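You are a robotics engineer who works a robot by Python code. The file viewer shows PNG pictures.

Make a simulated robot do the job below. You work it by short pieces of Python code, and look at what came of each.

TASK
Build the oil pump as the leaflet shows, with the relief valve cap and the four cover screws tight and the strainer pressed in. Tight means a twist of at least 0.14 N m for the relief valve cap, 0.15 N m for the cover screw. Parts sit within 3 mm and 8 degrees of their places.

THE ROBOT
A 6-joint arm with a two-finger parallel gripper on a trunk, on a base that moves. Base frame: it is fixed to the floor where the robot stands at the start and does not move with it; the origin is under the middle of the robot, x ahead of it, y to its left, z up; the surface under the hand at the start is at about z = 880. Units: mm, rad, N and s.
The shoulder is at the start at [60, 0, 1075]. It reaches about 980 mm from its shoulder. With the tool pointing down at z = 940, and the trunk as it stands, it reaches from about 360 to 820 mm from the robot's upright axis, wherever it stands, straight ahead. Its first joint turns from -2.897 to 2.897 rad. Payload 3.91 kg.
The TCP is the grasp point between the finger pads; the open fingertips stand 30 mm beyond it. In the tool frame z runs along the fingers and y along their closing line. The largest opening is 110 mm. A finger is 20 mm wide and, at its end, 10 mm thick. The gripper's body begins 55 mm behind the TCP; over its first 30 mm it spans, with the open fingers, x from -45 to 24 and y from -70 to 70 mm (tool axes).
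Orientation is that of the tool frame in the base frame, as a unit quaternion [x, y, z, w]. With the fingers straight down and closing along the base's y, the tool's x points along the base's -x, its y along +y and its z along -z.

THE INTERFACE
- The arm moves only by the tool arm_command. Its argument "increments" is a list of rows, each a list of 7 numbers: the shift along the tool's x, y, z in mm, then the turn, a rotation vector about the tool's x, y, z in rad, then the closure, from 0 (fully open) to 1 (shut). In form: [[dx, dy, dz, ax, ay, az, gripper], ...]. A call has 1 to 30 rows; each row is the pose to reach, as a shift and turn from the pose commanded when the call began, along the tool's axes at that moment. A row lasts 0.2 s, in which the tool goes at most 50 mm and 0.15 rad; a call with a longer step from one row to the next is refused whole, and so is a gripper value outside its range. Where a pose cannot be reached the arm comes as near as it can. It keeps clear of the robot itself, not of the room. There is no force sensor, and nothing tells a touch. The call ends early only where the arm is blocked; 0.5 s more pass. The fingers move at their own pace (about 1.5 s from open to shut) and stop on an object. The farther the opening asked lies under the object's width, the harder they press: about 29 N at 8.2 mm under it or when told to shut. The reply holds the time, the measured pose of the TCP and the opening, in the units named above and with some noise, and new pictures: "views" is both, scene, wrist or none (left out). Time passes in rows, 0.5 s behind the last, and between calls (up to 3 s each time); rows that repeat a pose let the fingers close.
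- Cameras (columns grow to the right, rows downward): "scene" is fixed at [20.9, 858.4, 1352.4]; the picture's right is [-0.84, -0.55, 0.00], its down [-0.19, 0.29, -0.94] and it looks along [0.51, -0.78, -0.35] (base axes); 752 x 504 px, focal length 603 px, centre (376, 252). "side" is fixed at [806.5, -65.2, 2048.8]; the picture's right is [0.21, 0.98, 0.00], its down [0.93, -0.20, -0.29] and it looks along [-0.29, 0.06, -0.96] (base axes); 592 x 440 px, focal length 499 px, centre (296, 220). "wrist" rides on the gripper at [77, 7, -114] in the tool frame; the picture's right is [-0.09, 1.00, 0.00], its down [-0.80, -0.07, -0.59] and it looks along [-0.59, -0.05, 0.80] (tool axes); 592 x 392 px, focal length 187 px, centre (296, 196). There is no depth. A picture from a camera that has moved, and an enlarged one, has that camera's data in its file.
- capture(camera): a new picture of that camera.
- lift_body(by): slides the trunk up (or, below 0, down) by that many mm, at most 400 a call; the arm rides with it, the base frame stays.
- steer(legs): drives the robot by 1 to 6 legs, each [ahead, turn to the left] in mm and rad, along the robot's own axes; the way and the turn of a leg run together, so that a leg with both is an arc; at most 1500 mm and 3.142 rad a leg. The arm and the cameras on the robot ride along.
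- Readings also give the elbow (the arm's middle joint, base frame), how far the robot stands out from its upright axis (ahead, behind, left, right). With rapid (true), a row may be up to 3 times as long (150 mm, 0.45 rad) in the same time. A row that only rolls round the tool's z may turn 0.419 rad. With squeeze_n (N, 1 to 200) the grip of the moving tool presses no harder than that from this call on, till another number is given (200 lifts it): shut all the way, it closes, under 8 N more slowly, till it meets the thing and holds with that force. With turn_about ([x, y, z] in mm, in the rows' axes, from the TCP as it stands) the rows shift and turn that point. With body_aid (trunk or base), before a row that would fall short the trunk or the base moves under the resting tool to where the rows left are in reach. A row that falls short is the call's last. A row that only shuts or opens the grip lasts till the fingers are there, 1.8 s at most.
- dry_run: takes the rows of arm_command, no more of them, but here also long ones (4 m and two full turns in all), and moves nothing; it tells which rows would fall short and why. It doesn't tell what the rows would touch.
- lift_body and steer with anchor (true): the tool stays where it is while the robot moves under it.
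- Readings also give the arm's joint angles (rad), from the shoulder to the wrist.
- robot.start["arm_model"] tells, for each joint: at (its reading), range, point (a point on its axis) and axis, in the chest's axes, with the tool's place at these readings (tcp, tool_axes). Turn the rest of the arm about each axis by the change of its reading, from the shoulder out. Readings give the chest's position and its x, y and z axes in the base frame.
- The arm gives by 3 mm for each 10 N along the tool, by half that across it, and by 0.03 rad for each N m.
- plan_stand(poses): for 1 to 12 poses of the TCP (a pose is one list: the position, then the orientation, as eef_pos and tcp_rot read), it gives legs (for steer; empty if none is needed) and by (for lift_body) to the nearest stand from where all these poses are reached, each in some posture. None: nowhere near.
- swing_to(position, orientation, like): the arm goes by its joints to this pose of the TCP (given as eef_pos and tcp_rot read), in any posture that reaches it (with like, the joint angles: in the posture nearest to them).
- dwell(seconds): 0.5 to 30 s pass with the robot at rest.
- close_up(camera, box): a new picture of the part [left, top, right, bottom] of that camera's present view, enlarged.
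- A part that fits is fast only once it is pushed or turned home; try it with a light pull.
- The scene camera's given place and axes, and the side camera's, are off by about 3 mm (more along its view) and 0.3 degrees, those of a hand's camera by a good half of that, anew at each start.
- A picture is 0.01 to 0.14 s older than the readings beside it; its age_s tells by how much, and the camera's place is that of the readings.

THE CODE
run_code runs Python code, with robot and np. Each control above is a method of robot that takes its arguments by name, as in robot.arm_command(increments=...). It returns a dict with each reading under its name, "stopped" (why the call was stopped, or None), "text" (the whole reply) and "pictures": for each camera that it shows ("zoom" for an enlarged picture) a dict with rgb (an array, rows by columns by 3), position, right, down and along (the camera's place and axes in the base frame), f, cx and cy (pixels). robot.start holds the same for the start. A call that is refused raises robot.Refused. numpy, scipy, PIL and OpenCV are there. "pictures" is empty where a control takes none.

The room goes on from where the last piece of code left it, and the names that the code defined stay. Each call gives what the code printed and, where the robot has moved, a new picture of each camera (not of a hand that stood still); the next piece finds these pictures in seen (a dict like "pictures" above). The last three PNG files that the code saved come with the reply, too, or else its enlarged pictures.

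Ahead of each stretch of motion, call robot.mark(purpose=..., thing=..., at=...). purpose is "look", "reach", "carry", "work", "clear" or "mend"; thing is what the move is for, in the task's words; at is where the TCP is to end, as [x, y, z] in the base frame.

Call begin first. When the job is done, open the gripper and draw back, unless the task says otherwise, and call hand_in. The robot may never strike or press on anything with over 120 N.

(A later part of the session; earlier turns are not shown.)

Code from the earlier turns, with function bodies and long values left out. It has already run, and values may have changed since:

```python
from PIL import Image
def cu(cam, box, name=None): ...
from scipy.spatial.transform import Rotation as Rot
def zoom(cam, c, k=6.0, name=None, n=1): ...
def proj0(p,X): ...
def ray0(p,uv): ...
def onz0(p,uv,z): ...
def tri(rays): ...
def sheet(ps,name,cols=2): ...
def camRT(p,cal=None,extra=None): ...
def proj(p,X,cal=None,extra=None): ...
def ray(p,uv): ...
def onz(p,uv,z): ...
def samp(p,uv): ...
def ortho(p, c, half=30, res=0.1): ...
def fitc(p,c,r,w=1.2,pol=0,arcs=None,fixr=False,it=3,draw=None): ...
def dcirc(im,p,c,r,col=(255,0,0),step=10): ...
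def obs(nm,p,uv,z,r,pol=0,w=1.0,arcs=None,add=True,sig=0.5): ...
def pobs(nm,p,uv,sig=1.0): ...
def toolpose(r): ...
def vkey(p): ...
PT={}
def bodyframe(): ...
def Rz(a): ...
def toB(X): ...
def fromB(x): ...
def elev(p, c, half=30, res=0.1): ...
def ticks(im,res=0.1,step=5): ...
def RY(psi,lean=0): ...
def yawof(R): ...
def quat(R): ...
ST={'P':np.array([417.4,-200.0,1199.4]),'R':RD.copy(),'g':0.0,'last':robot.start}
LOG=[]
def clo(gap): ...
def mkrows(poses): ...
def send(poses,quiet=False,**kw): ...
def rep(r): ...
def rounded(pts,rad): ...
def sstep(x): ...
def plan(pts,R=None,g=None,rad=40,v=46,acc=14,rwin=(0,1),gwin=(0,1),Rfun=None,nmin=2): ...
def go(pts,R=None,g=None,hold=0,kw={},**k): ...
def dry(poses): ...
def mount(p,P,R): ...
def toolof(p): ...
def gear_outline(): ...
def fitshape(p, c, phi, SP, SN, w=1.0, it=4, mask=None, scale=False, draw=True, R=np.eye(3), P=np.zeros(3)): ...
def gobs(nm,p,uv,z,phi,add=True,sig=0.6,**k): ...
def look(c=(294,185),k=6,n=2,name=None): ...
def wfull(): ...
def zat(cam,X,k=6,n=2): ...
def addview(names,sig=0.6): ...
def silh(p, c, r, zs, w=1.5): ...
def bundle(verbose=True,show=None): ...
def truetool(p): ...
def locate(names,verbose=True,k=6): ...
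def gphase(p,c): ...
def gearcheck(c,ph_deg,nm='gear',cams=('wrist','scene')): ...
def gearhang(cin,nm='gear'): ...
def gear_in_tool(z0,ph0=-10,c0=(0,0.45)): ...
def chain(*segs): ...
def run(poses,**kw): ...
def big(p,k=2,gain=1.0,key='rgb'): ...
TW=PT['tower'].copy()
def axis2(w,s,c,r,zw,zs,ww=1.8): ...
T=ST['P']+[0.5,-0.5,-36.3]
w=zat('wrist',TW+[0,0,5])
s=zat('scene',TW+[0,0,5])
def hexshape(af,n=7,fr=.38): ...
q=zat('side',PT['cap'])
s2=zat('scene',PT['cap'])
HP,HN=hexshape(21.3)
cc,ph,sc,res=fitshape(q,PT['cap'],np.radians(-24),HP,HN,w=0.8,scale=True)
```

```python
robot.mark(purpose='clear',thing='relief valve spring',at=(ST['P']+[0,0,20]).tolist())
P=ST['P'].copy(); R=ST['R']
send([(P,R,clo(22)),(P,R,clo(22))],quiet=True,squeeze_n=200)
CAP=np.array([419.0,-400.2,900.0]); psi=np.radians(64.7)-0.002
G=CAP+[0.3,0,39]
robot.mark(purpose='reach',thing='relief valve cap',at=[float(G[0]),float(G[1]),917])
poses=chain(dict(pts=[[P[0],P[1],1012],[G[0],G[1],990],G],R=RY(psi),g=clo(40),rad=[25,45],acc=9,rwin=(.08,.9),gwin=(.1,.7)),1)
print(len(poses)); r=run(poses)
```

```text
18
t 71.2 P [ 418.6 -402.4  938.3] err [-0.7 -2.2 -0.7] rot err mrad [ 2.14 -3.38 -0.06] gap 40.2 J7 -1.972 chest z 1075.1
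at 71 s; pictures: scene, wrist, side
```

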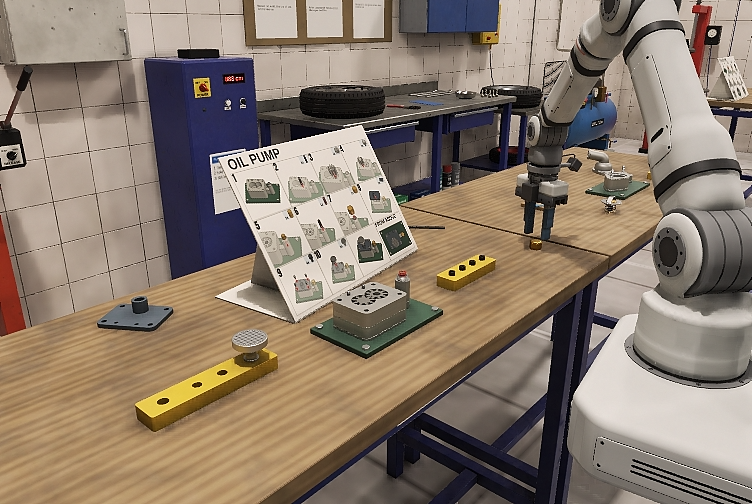

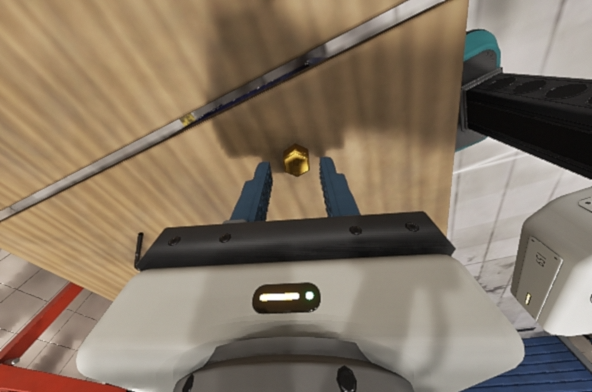

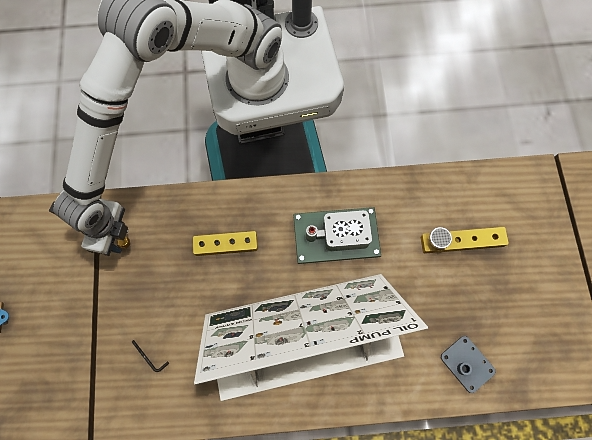

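```python
w=zat('wrist',CAP); s=zat('scene',CAP); q=zat('side',TW,12); s2=zat('scene',TW)
P,R=truetool(w); cc,ph,sc,res=fitshape(w,CAP,np.radians(-25.3),HP,HN,w=1.0,scale=True); print(P,cc,np.degrees(ph-yawof(R)),sc,res,'in tool',R.T@(cc-P))
sheet([big(w,1.3,1.2,'dr'),s['rgb'],big(q,1,1.2),elev(s2,TW,25)],'a.png')
```

```text
[ 418.13 -402.58  938.51] [ 418.52 -401.79  900.  ] -89.64947112539694 1.0201822272169674 0.043041857964107616 in tool [-0.88  0.03 38.51]
at 71 s; pictures: a.png
```

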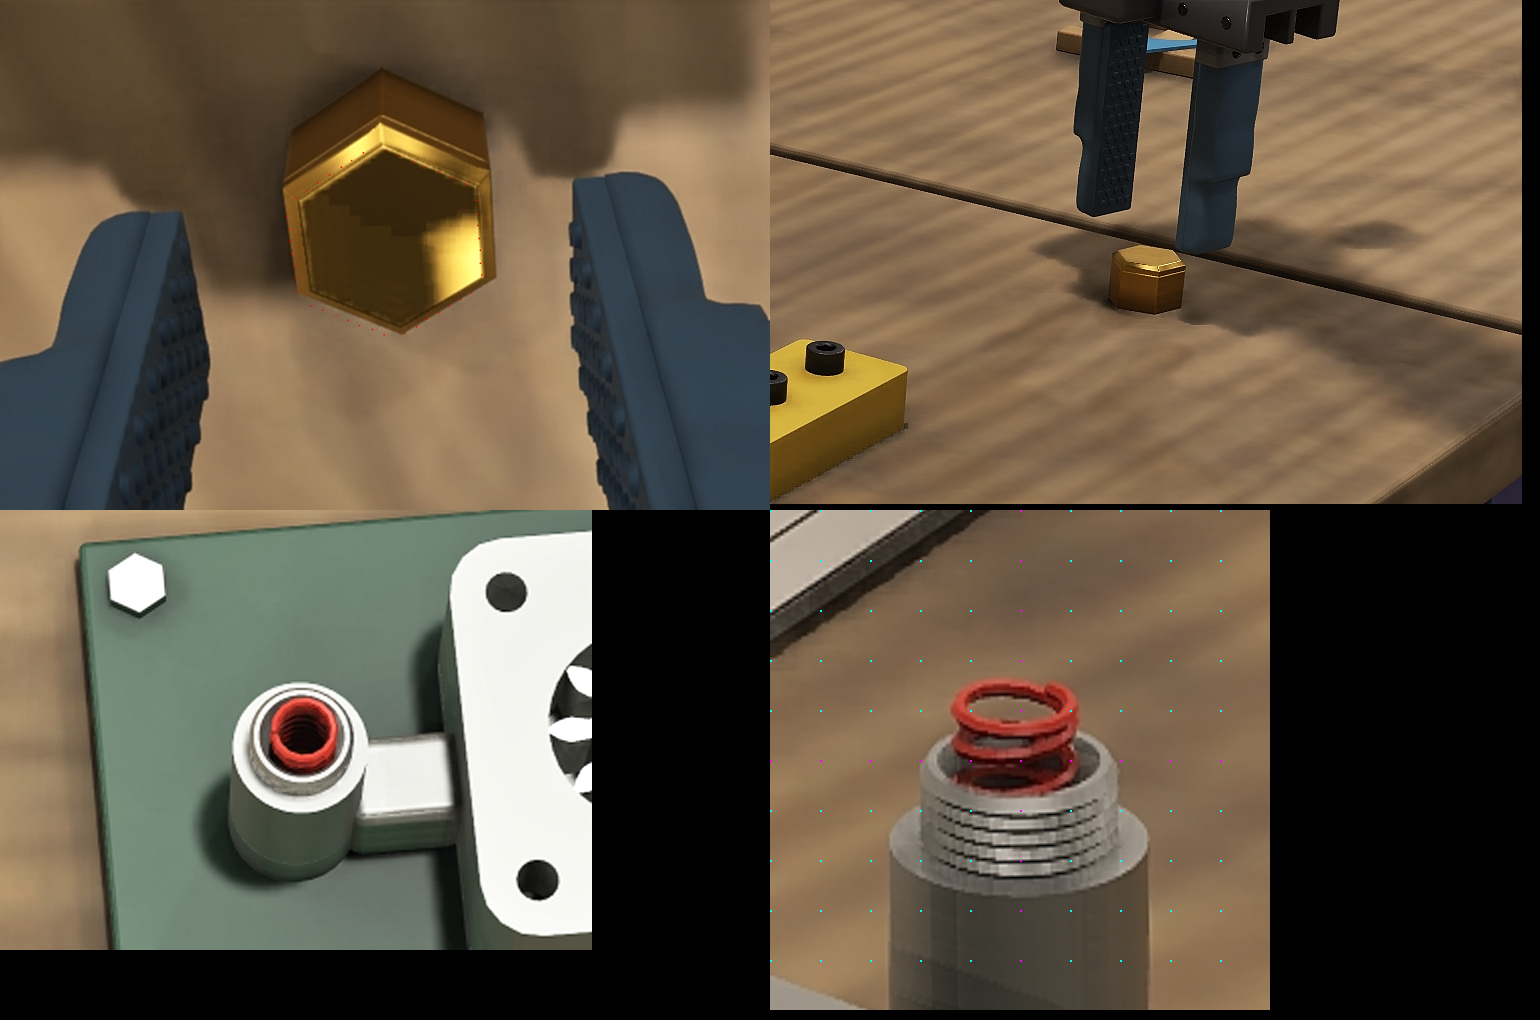

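```python
def capfit(w,uv,z,ph0):
    P,R=truetool(w); w['dr']=w['rgb'].copy()
    HP2,HN2=hexshape(24.0); mask=lambda u,A: ((np.c_[A,np.zeros(len(A))]-np.r_[A.mean(0),0])@R[:,0])<7
    cc,ph,sc,res=fitshape(w,onz(w,uv,z)-[0,0,1.5],ph0,HP2,HN2,w=0.6,scale=True,mask=mask)
    print('cap',cc,'rel yaw',np.degrees(ph-yawof(R)),'scale',sc,res,'in tool',R.T@(cc-P)); return cc,R.T@(cc-P)
cc,e=capfit(w,(301.5,181.5),899.6,np.radians(-25.3))
print(silh(s,CAP,13.4,[888,893]))
Image.fromarray(big(w,2,1.2,'dr')).save('a.png')
```

```text
cap [ 417.54 -402.05  898.1 ] rel yaw -89.8789771164385 scale 0.9932839148156225 0.0033463300987811428 in tool [-0.23  0.81 40.41]
(array([-0.95, -0.3 ,  0.  ]), array([[888.  ,   0.16,  13.46],
       [893.  ,   0.22,  13.44]]))
at 71 s; pictures: a.png
```

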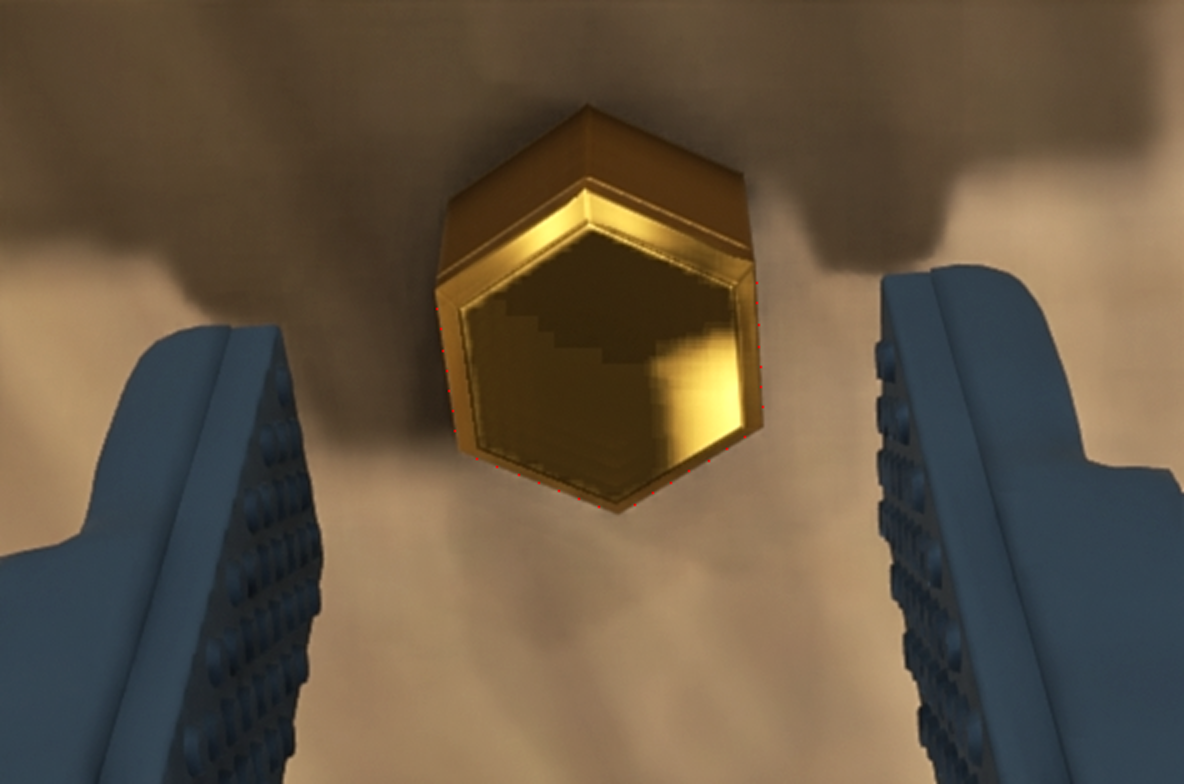

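```python
T=ST['P']+ST['R']@np.array([-0.2,0.6,22.0])
poses=plan([T],acc=5)
poses+=[(T,ST['R'],ST['g']),(T,ST['R'],1.0),(T,ST['R'],1.0)]
r=send(poses)
```

```text
t 73.2 P [ 417.3 -401.6  916.1] err [-1.54 -1.84 -0.9 ] rot err mrad [ 0.45 -4.45 -0.06] gap 23.2 J7 -1.972 chest z 1075.1
at 73 s; pictures: scene, wrist, side
```

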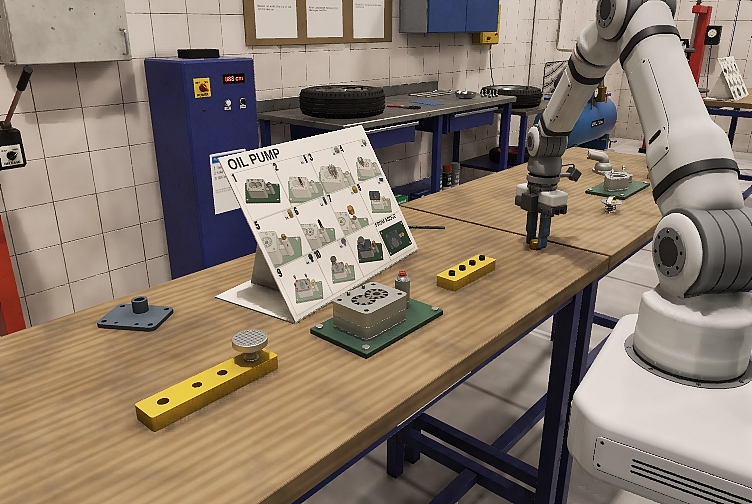

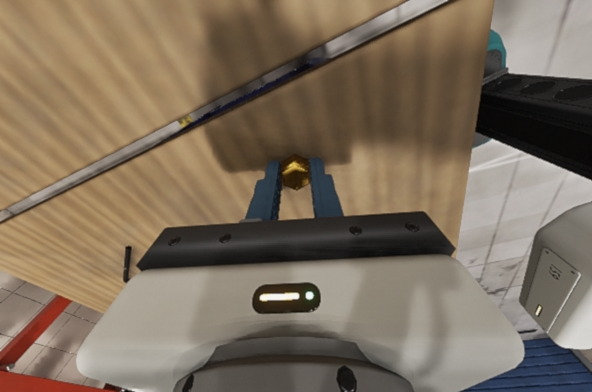

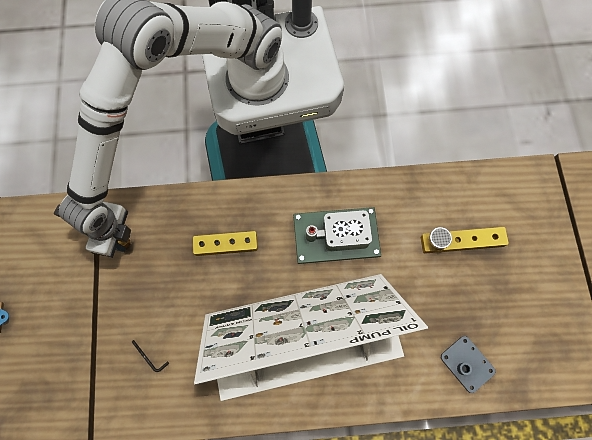

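```python
w=zoom('wrist',(295,175),6,n=2); w['extra']=None; P,R=truetool(w); print(P)
u=proj(w,P+R@np.array([0,0,17.]))
cc,e=capfit(w,u,P[2]-17,np.radians(-25.3))
s=zat('scene',CAP)
sheet([big(w,1.3,1.2,'dr'),elev(s,[P[0],P[1],895],25)],'a.png')
print(dry([(TW+[0,0,50],RY(np.radians(160)),1.)]))
```

```text
[ 417.4  -401.49  916.15]
cap [ 417.73 -400.83  897.65] rel yaw -89.64880703648488 scale 0.9822242987331167 0.03353223548666302 in tool [-0.72 -0.02 18.5 ]
every row is in reach
at 73 s; pictures: scene, wrist, side, a.png
```

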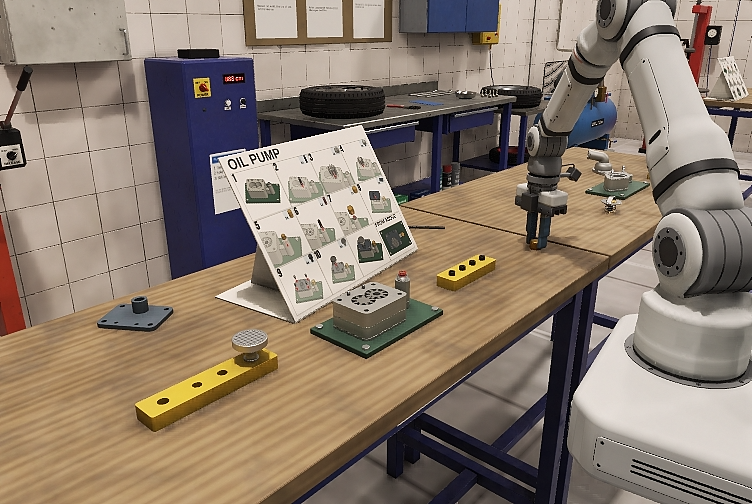

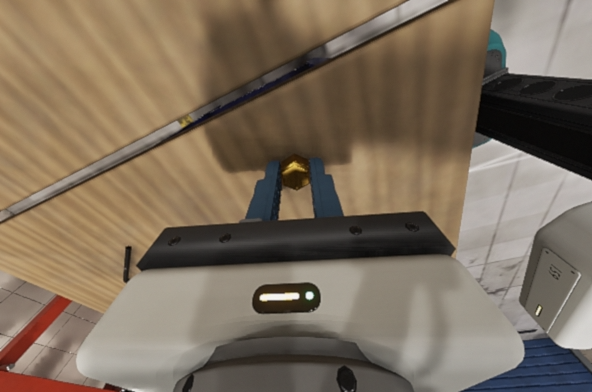

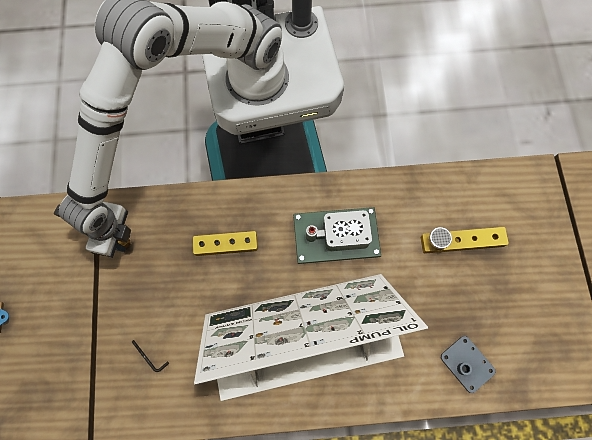

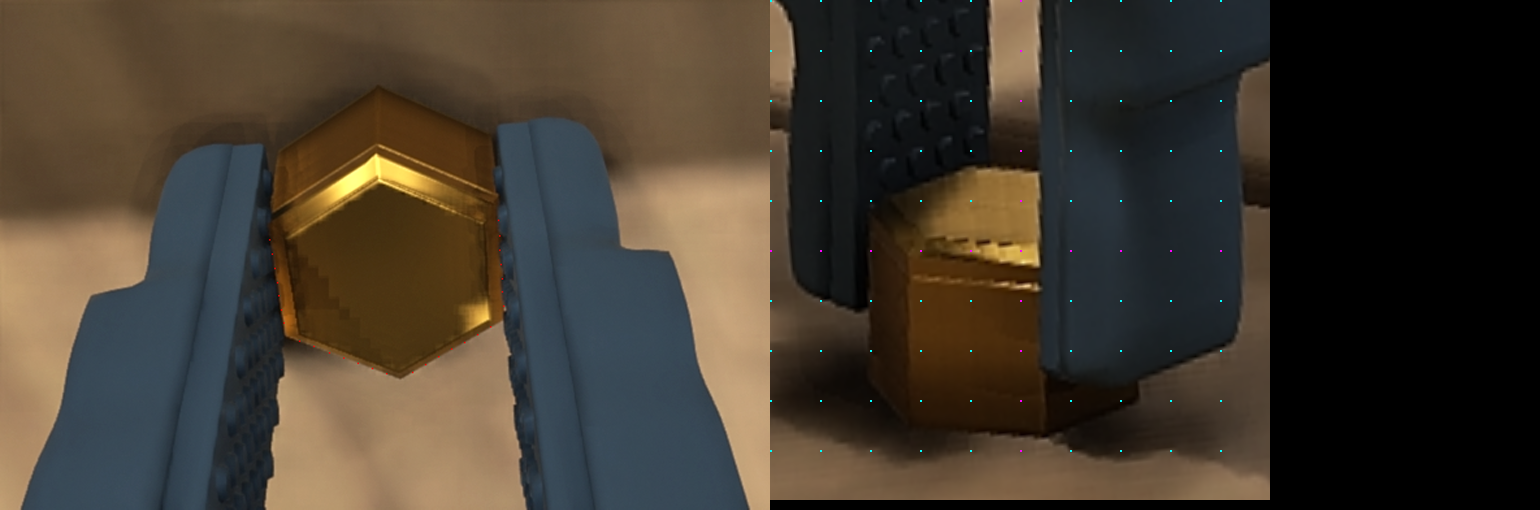

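```python
psi=np.radians(162); R=RY(psi)
T=TW+[0,0,44.5]-R@np.array([-0.5,0,0])+[0.5,0.0,0]
robot.mark(purpose='carry',thing='relief valve cap',at=[float(T[0]),float(T[1]),986])
P=ST['P'].copy()
poses=chain(dict(pts=[[P[0],P[1],1022],[T[0],T[1],1022],T],R=R,rad=[70,24],acc=8,v=40,rwin=(.12,.93)),1)
print(len(poses),dry(poses)); r=run(poses); print(r['text'])
```

```text
21 every row is in reach
t 77.8 P [504.4  39.3 995. ] err [-0.24 -1.21 -0.41] rot err mrad [ 1.98 -0.31  4.91] gap 23.2 J7 -2.74 chest z 1075.1
t: 77.8
eef_pos: [504.4, 39.3, 995.0]
tcp_rot: [0.988, -0.154, 0.0, -0.001]
finger_gap: 23.2
joint angles: [-0.089, 0.325, 0.0, 2.056, 0.0, 0.761, -2.74]
elbow: [223.7, 13.3, 1442.7]
joints allow a turn about the tool's z of: [5.76, -0.175]
trunk travel left (down, up): [-500.0, 110.0]
robot x, y, heading: [-1.2, -3.5, -0.006]
stands out: [603.0, 260.0, 263.0, 263.0]
chest position: [1.8, -0.5, 1075.1]
chest axes: [[1.0, 0.0001, -0.0003], [-0.0001, 1.0, 0.0], [0.0003, 0.0, 1.0]]
at 78 s; pictures: scene, wrist, side
```

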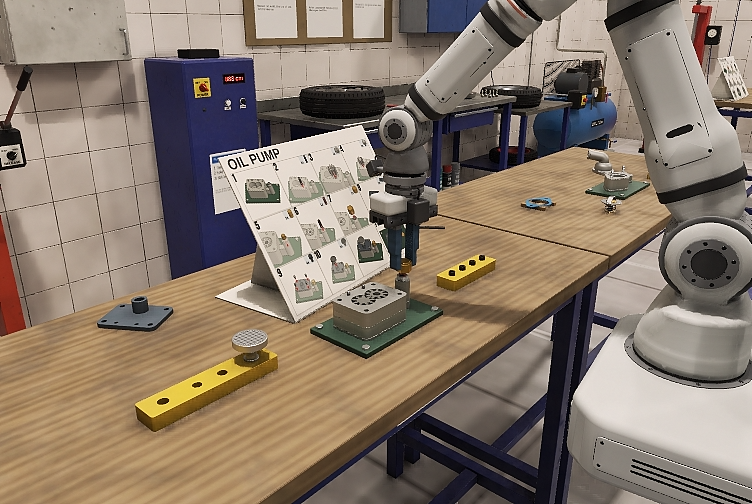

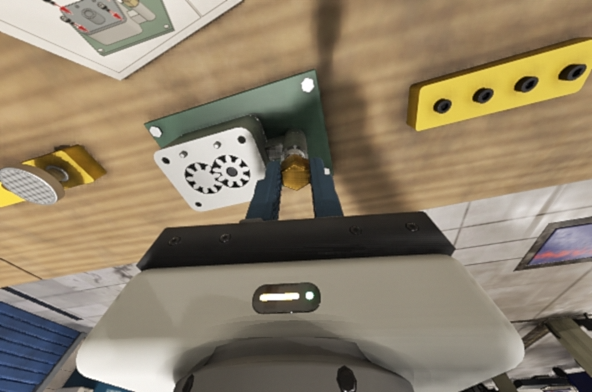

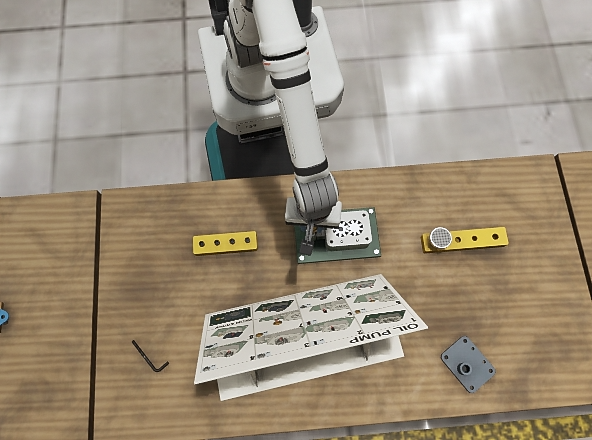

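```python
P,R=locate(['hNL','hNR','hFL','hFR'])
w=zat('wrist',TW+[0,0,20]); s=zat('scene',TW+[0,0,15])
cc,e=capfit(w,proj(w,P+R@np.array([-.5,0,17.])),P[2]-16.5,yawof(R)-np.pi/2); print('off',cc-TW)
sheet([big(w,1.3,1.2,'dr'),elev(s,TW+[0,0,10],25)],'a.png')
```

```text
hNR bad fit 3.9624967298375204 0.22880843579738963
tool [503.54  39.88 995.65] body [ -0.1  -84.75  56.78] err [-1.1  -0.63  0.24] rot [-0.12  0.17  2.65] px res 0.1714787139116538 extra [-0.63 -0.98  1.04]
cap [502.42  39.49 977.65] rel yaw -89.68067424130832 scale 0.9149846707573438 0.028862870791880824 in tool [-0.94  0.71 18.  ]
off [-1.24 -1.17 26.74]
at 78 s; pictures: a.png
```

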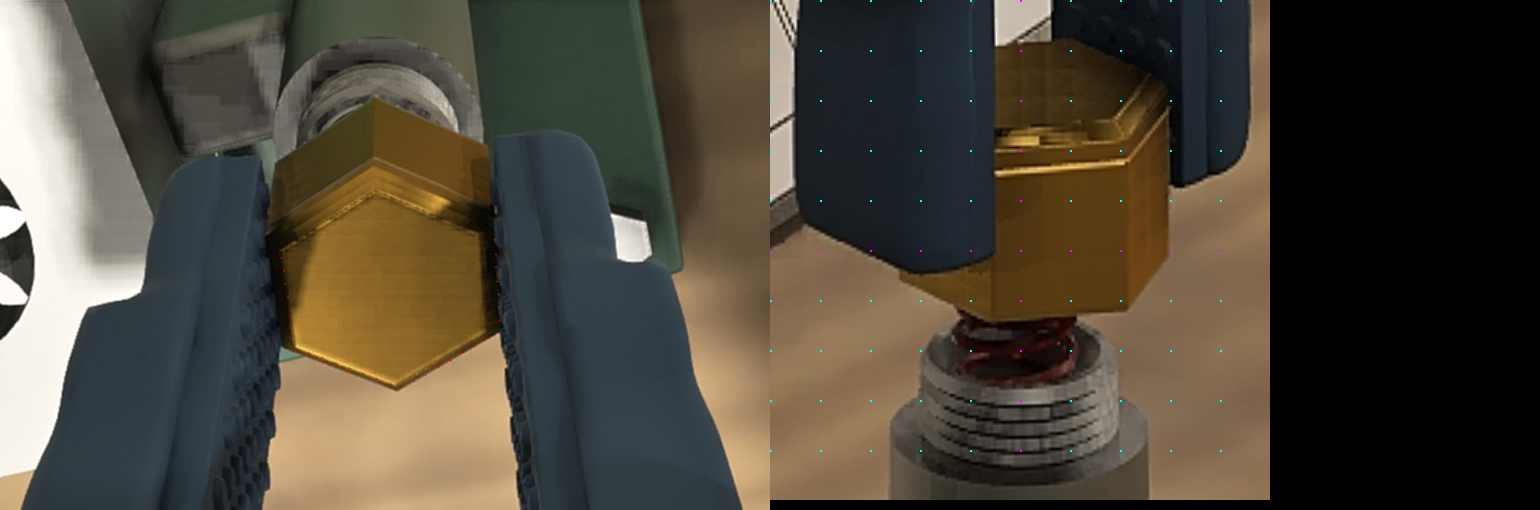

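```python
T=ST['P']+[1.0,0.3,-11.5]
r=go([T+[0,0,9],T],rad=1,v=3,acc=2)
```

```text
t 79.2 P [505.5  40.8 983. ] err [-0.14 -0.01 -0.91] rot err mrad [2.29 1.66 4.91] gap 23.6 J7 -2.74 chest z 1075.1
at 79 s; pictures: scene, wrist, side
```

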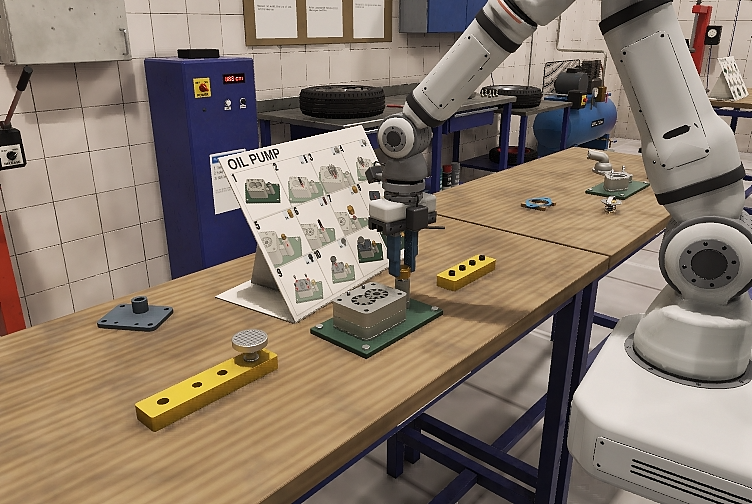

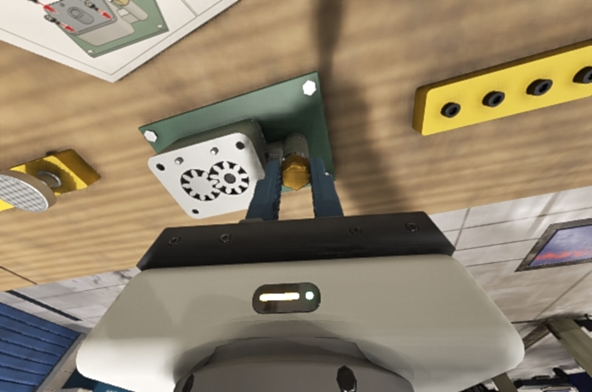

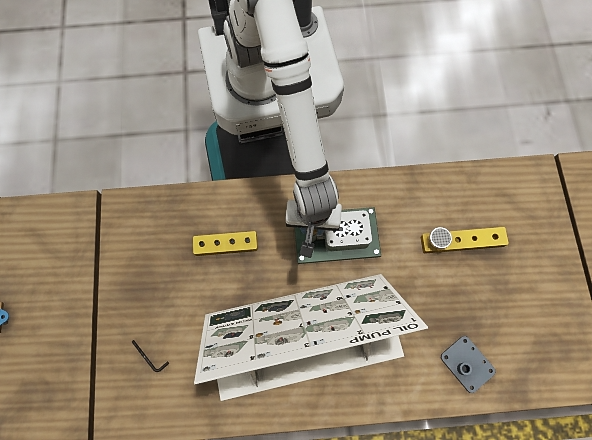

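```python
P,R=locate(['hNL','hFL','hFR'])
w=zat('wrist',TW+[0,0,15]); s=zat('scene',TW+[0,0,5])
sheet([big(w,1.3,1.2,'dr'),elev(s,TW+[0,0,5],25)],'a.png')
```

```text
tool [505.06  40.31 984.11] body [  1.35 -84.12  45.24] err [-0.58 -0.5   0.19] rot [0.66 0.55 3.29] px res 0.24031245920133415 extra [-0.55  0.    0.35]
at 79 s; pictures: a.png
```

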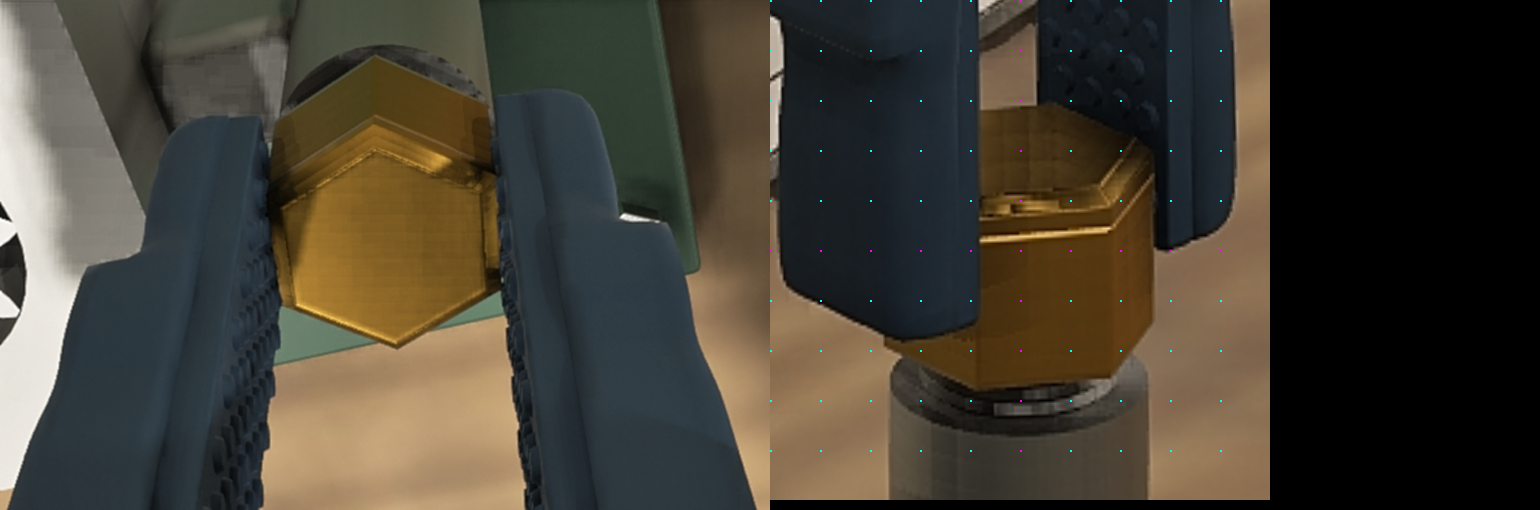

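```python
T=ST['P']+[0.0,0.15,-4.5]
r=go([T],v=2,acc=2)
```

```text
t 80.2 P [505.5  40.8 983. ] err [-0.14 -0.16  3.59] rot err mrad [ 1.98 -0.31  4.91] gap 23.5 J7 -2.74 chest z 1075.0
at 80 s; pictures: scene, wrist, side
```

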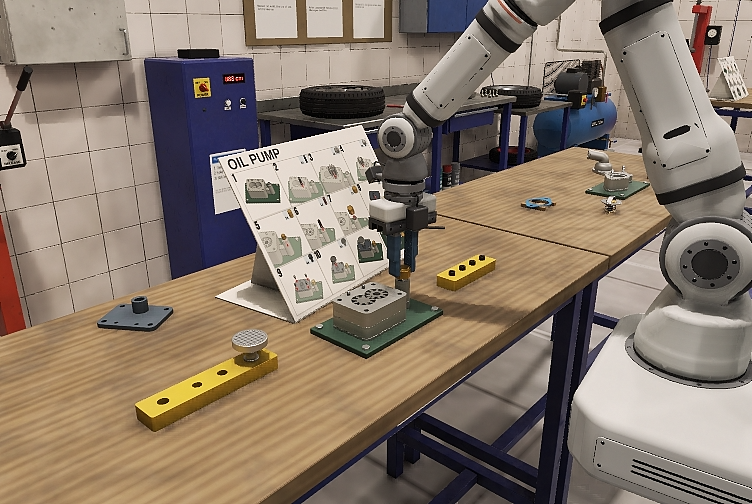

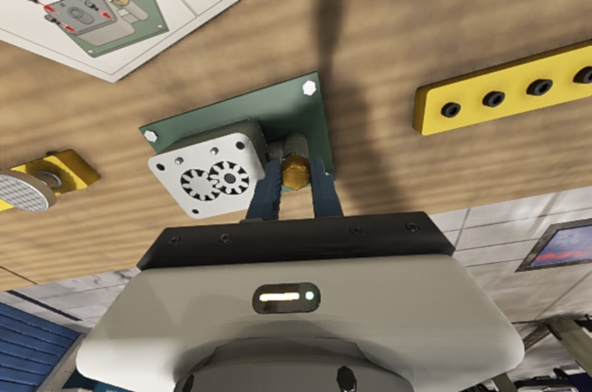

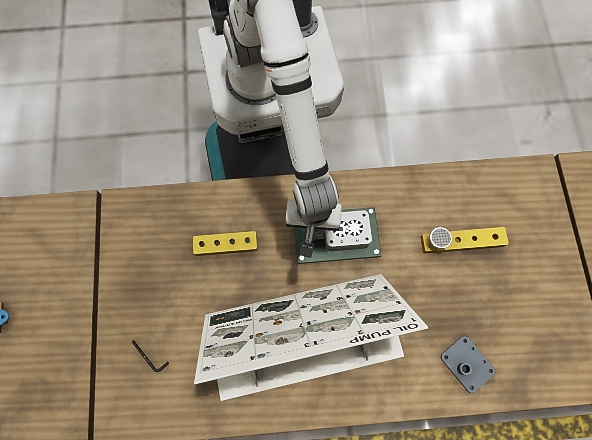

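```python
P,R=locate(['hNL','hFL','hFR'])
w=zat('wrist',TW+[0,0,15]); s=zat('scene',TW+[0,0,5])
sheet([big(w,1.3,1.2,'dr'),elev(s,TW+[0,0,5],25)],'a.png')
```

```text
tool [505.04  40.28 984.17] body [  1.34 -84.15  45.3 ] err [-0.6  -0.68  4.76] rot [ 0.58 -0.45  3.29] px res 0.2293379402134974 extra [-0.58 -0.02  0.39]
at 80 s; pictures: a.png
```

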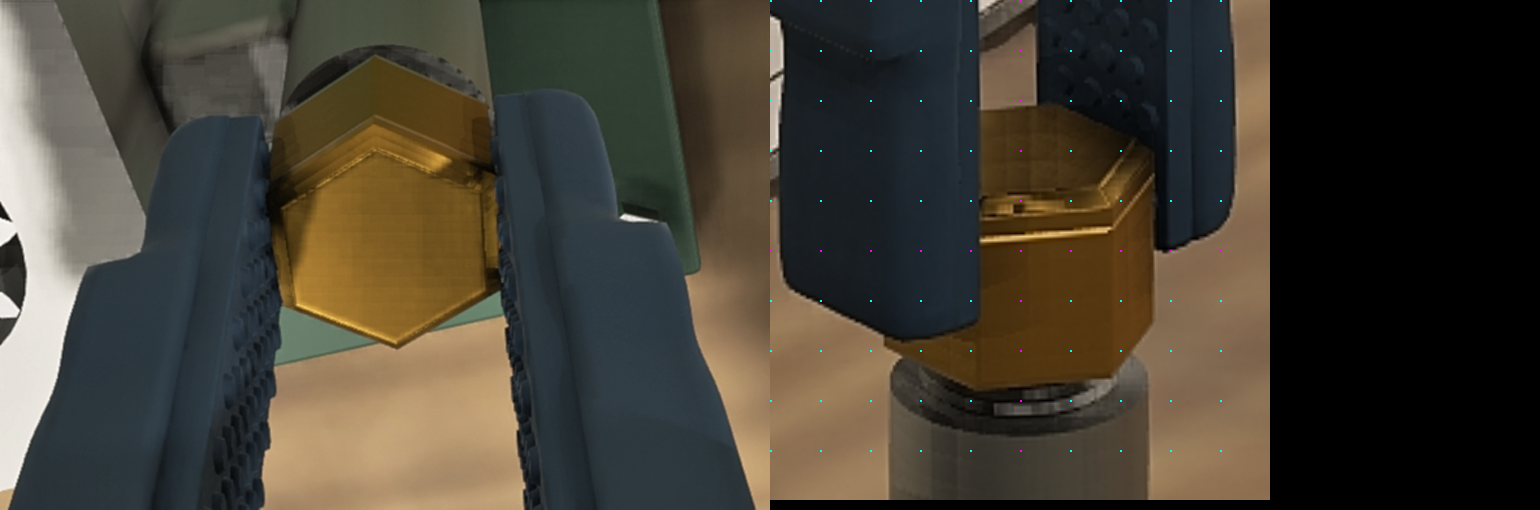

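```python
SC={'psi':np.radians(162)}
def screwrows(A,e,psi0,dpsi,z0,z1,g=1.0,vmax=0.40,acc=0.16,g1=None):
    # roll from psi0 by dpsi about the upright axis through A; e is the axis in the tool frame
    L=abs(dpsi); T=L/vmax+vmax/acc if L>vmax*vmax/acc else 2*np.sqrt(L/acc)
    n=max(int(np.ceil(T)),1); ta=min(vmax/acc,T/2)/T; t=np.arange(1,n+1)/n; vm=1/(1-ta)
    u=np.where(t<ta,0.5*vm*t*t/ta,np.where(t>1-ta,1-0.5*vm*(1-t)**2/ta,vm*(t-ta/2))); out=[]
    for x in u:
        R=RY(psi0+dpsi*x); P=np.array([A[0],A[1],z0+(z1-z0)*x])-R@np.array([e[0],e[1],0]); out.append((P,R,g))
    return out
def mkrows(poses):
    rows=[]; prev=np.zeros(3)
    for P,R,g_ in poses:
        rv=Rot.from_matrix(ST['R'].T@R).as_rotvec(); a_=np.linalg.norm(rv)
        if a_>1e-6:
            c_=[rv+k*2*np.pi*rv/a_ for k in(-1,0,1)]; rv=min(c_,key=lambda x:np.linalg.norm(x-prev))
        prev=rv
        rows.append([float(v) for v in list(ST['R'].T@(P-ST['P']))+list(rv)+[g_]])
    return rows
AX=TW+[0.7,0.15,0]; E=np.array([-1.42,0.06])
robot.mark(purpose='work',thing='relief valve cap',at=[float(TW[0]),float(TW[1]),979])
poses=screwrows(AX,E,SC['psi'],-np.radians(170),981.0,980.3)
print(len(poses))
try:
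    r=send(poses); SC['psi']-=np.radians(170)
except robot.Refused as ex_: print(ex_)
```

```text
10
t 82.6 P [504.   40.5 982.1] err [ 1.05 -0.45  1.8 ] rot err mrad [-2.13 -1.85  1.57] gap 23.5 J7 0.232 chest z 1074.9
at 83 s; pictures: scene, wrist, side
```

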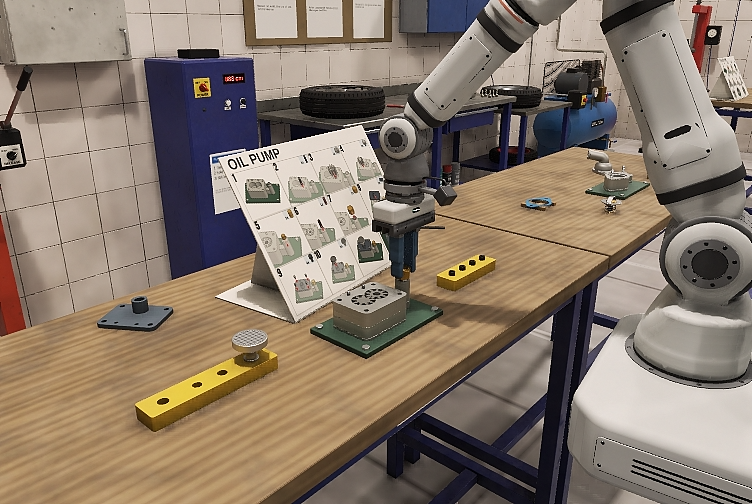

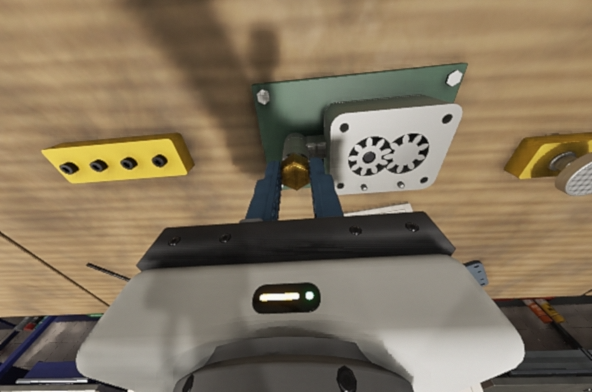

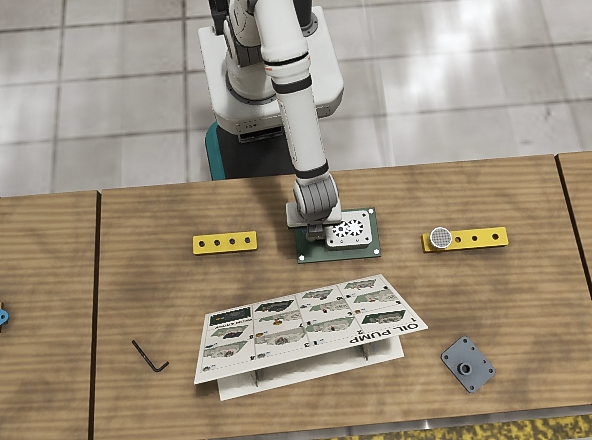

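```python
P,R=locate(['hNL','hNR','hFL','hFR']); print('axis in tool',R.T@(TW-P))
w=zat('wrist',TW+[0,0,15]); s=zat('scene',TW+[0,0,5])
sheet([big(w,1.3,1.2,'dr'),elev(s,TW+[0,0,5],25)],'a.png')
```

```text
tool [502.36  40.98 983.83] body [ -1.42 -83.82  44.96] err [-0.59  0.03  3.53] rot [-1.53  0.72  3.77] px res 0.16377858317196115 extra [0.68 0.12 0.86]
axis in tool [-1.35 -0.09 32.92]
at 83 s; pictures: a.png
```

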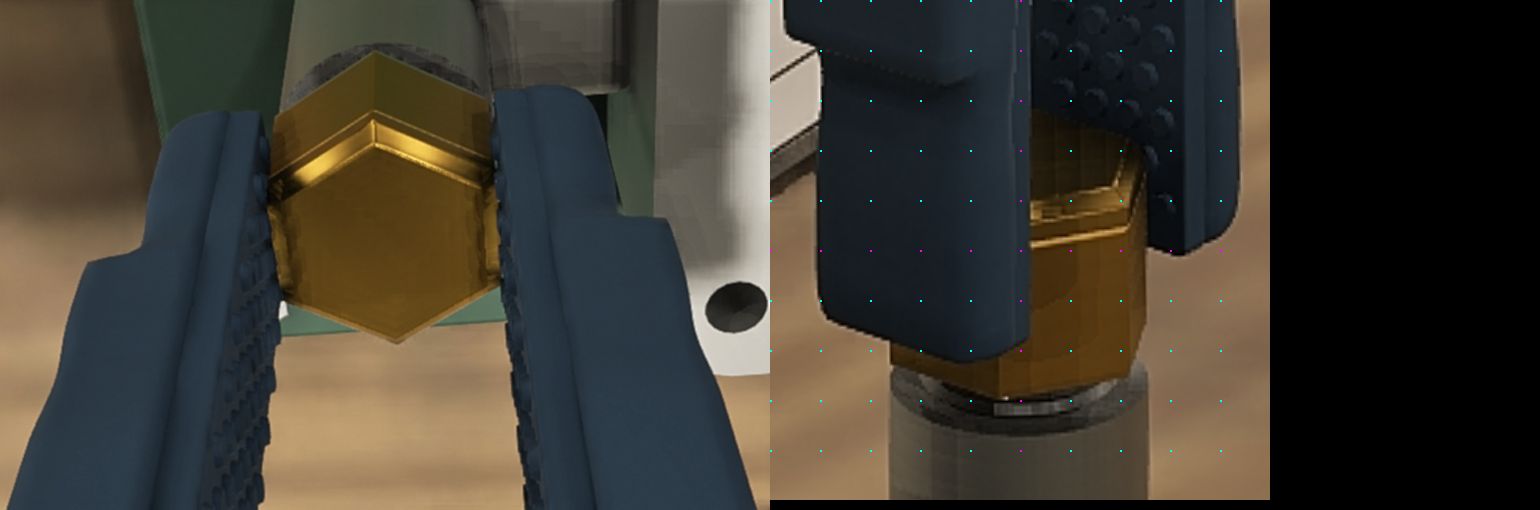

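```python
def hold(g,n=1,dz=0):
    return [(ST['P']+[0,0,dz],ST['R'],g)]*n
send(screwrows(AX,E,SC['psi'],-np.radians(144),980.8,981.0),quiet=True); SC['psi']-=np.radians(144)
def stroke(A,z,gopen,back,fwd,pitch,press=1.0,quiet=True):
    # open, wind back, close, turn clockwise
    P=ST['P'].copy(); P[2]=z
    rows=[(P,ST['R'],gopen),(P,ST['R'],gopen)]+screwrows(A,(0,0),SC['psi'],back,z,z,gopen)
    rows+=[rows[-1][:2]+(1.0,)]*2
    send(rows,quiet=True); SC['psi']+=back
    r=send(screwrows(A,(0,0),SC['psi'],-fwd,z-press*.5,z-press-pitch*fwd/2/np.pi),quiet=quiet); SC['psi']-=fwd
    return r
r=stroke(AX,982.6,clo(35),np.radians(300),np.radians(300),1.5,quiet=False)
```

```text
t 93.0 P [505.2  41.5 982.1] err [0.83 0.69 1.75] rot err mrad [ 1.45 -5.82  4.17] gap 23.5 J7 2.74 chest z 1076.3
at 93 s; pictures: scene, wrist, side
```

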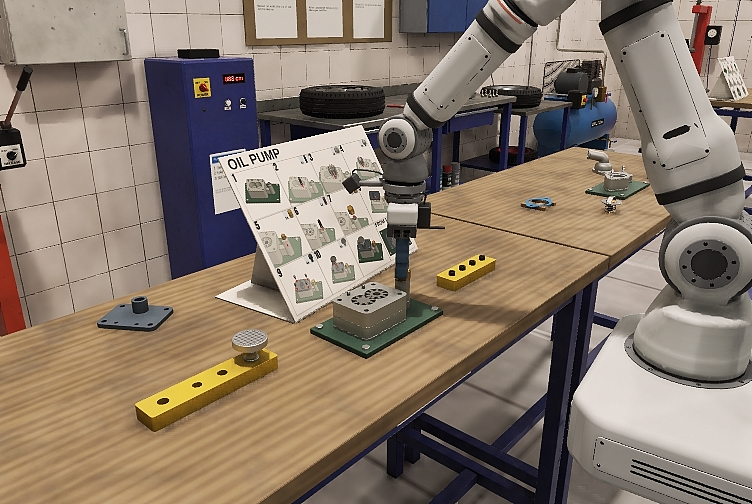

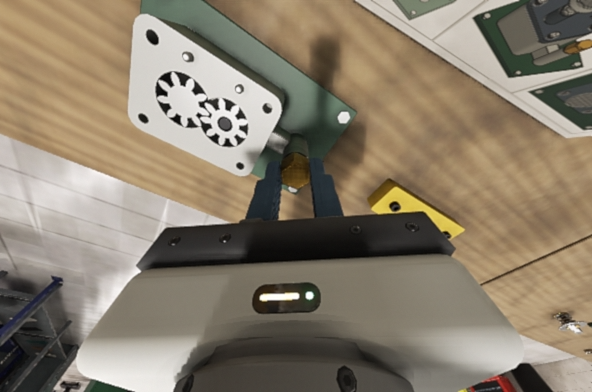

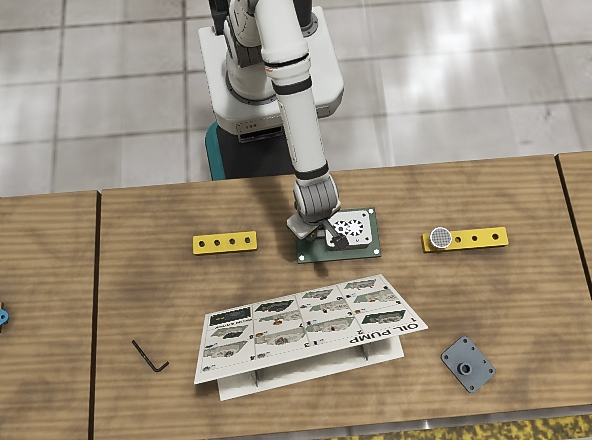

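```python
P,R=locate(['hNL','hFL','hFR']); print('axis in tool',R.T@(TW-P))
w=zat('wrist',TW+[0,0,15]); s=zat('scene',TW+[0,0,5])
sheet([big(w,1.3,1.2,'dr'),elev(s,TW+[0,0,5],25)],'a.png')
for l in LOG[-3:]: print(l[2]['t'],l[2]['finger_gap'],l[2]['eef_pos'],l[2]['joint angles'])
```

```text
tool [504.36  41.   982.46] body [  0.56 -83.53  43.59] err [-0.01  0.19  2.11] rot [ 2.51 -4.57  3.87] px res 0.20796834907173434 extra [-0.    0.43  0.56]
axis in tool [-0.93 -0.03 31.55]
84.7 23.5 [506.1, 41.6, 981.8] [-0.091, 0.351, 0.0, 2.061, 0.002, 0.731, 2.745]
89.5 23.5 [504.3, 40.7, 982.8] [-0.091, 0.347, 0.0, 2.063, -0.003, 0.733, -2.492]
93.0 23.5 [505.2, 41.5, 982.1] [-0.093, 0.347, 0.0, 2.066, 0.002, 0.723, 2.74]
at 93 s; pictures: a.png
```

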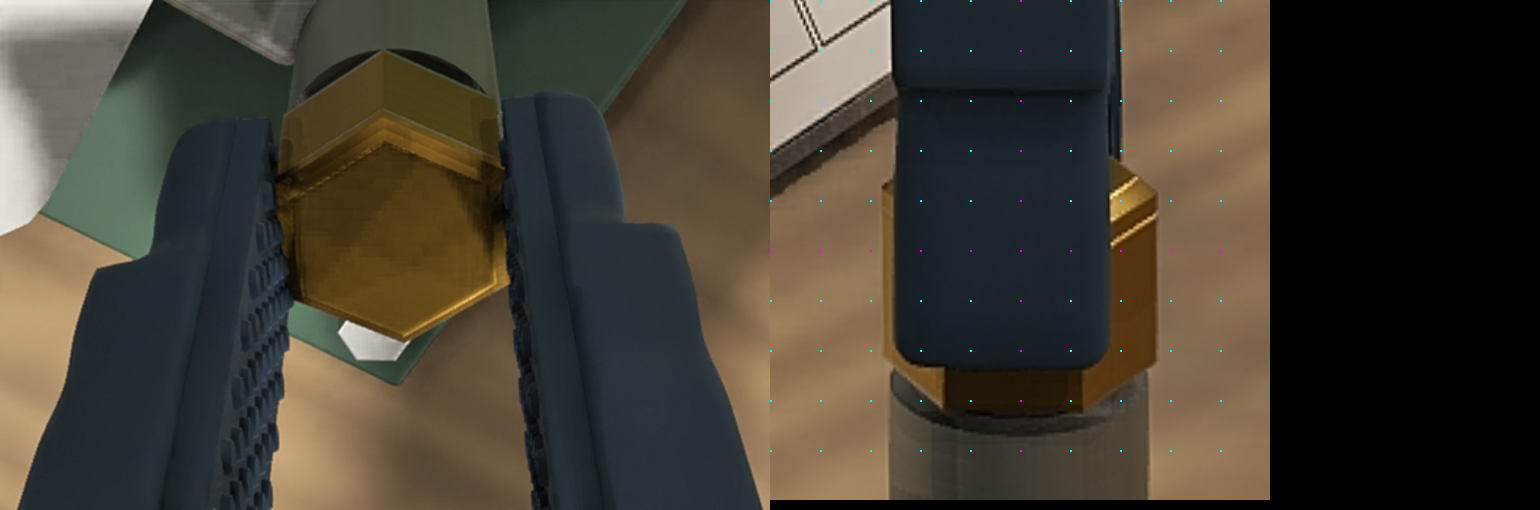

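```python
r=stroke(AX,981.2,clo(35),np.radians(300),np.radians(300),1.5,quiet=False)
```

```text
t 101.9 P [504.5  40.4 979.9] err [ 0.13 -0.41  0.95] rot err mrad [-1.94 -0.48 -4.07] gap 23.5 J7 2.751 chest z 1076.4
at 102 s; pictures: scene, wrist, side
```

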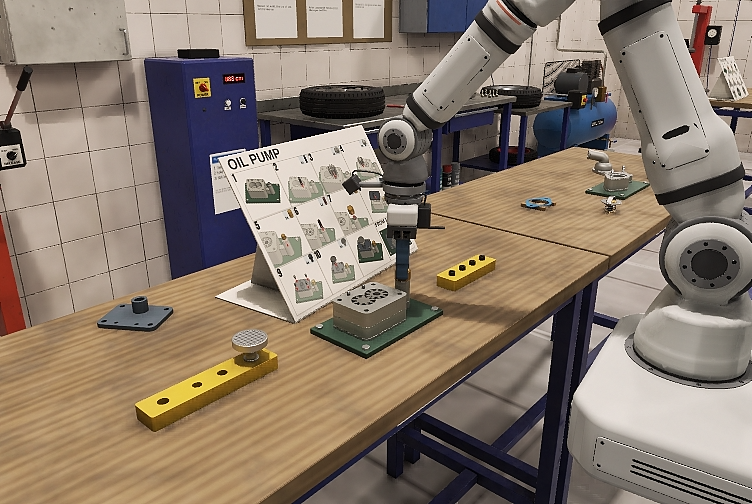

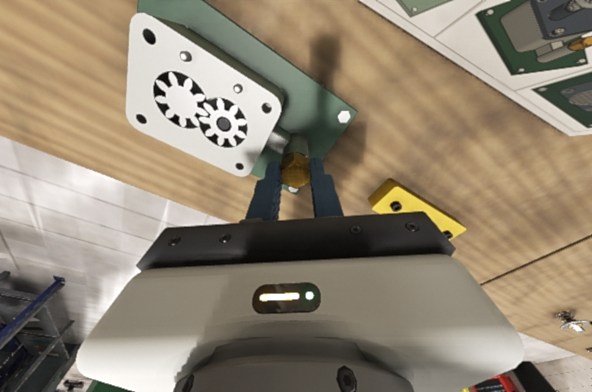

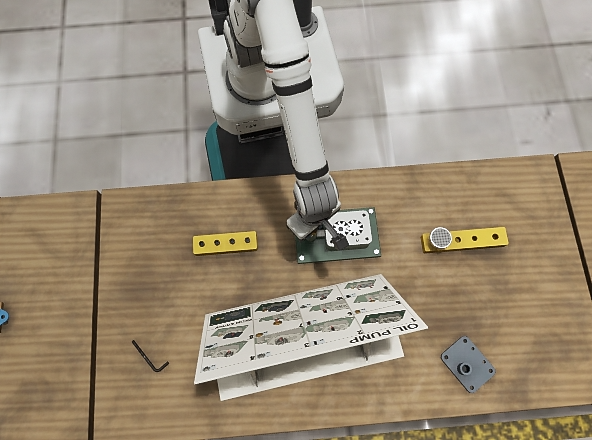

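```python
P,R=locate(['hNL','hFL','hFR']); print('axis in tool',R.T@(TW-P))
w=zat('wrist',TW+[0,0,15]); s=zat('scene',TW+[0,0,5])
sheet([big(w,1.3,1.2,'dr'),elev(s,TW+[0,0,5],25)],'a.png')
for l in LOG[-2:]: print(l[2]['t'],l[2]['finger_gap'],l[2]['eef_pos'],l[2]['joint angles'])
```

```text
tool [503.95  40.86 981.14] body [  0.17 -83.72  42.27] err [-0.42  0.05  2.19] rot [-1.98  0.07 -1.84] px res 0.21040535099450608 extra [-0.21 -0.9   0.67]
axis in tool [-0.31 -0.01 30.23]
98.3 23.5 [503.8, 41.3, 979.8] [-0.091, 0.349, 0.0, 2.065, 0.0, 0.73, -2.494]
101.9 23.5 [504.5, 40.4, 979.9] [-0.093, 0.353, 0.0, 2.066, -0.002, 0.724, 2.751]
at 102 s; pictures: a.png
```

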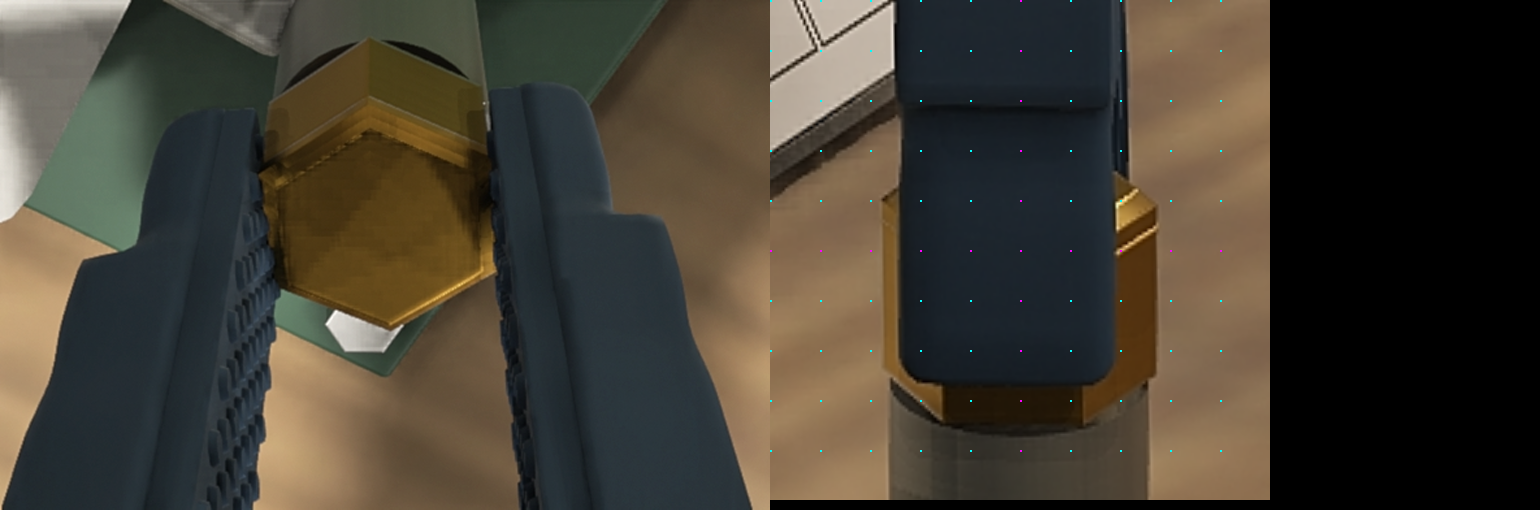

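```python
r=stroke(AX,979.8,clo(35),np.radians(300),np.radians(150),1.5,press=0.6,quiet=False)
```

```text
t 109.8 P [503.7  41.1 979.5] err [-0.67  0.29  0.93] rot err mrad [-1.96  2.03  8.91] gap 23.5 J7 0.124 chest z 1076.4
at 110 s; pictures: scene, wrist, side
```

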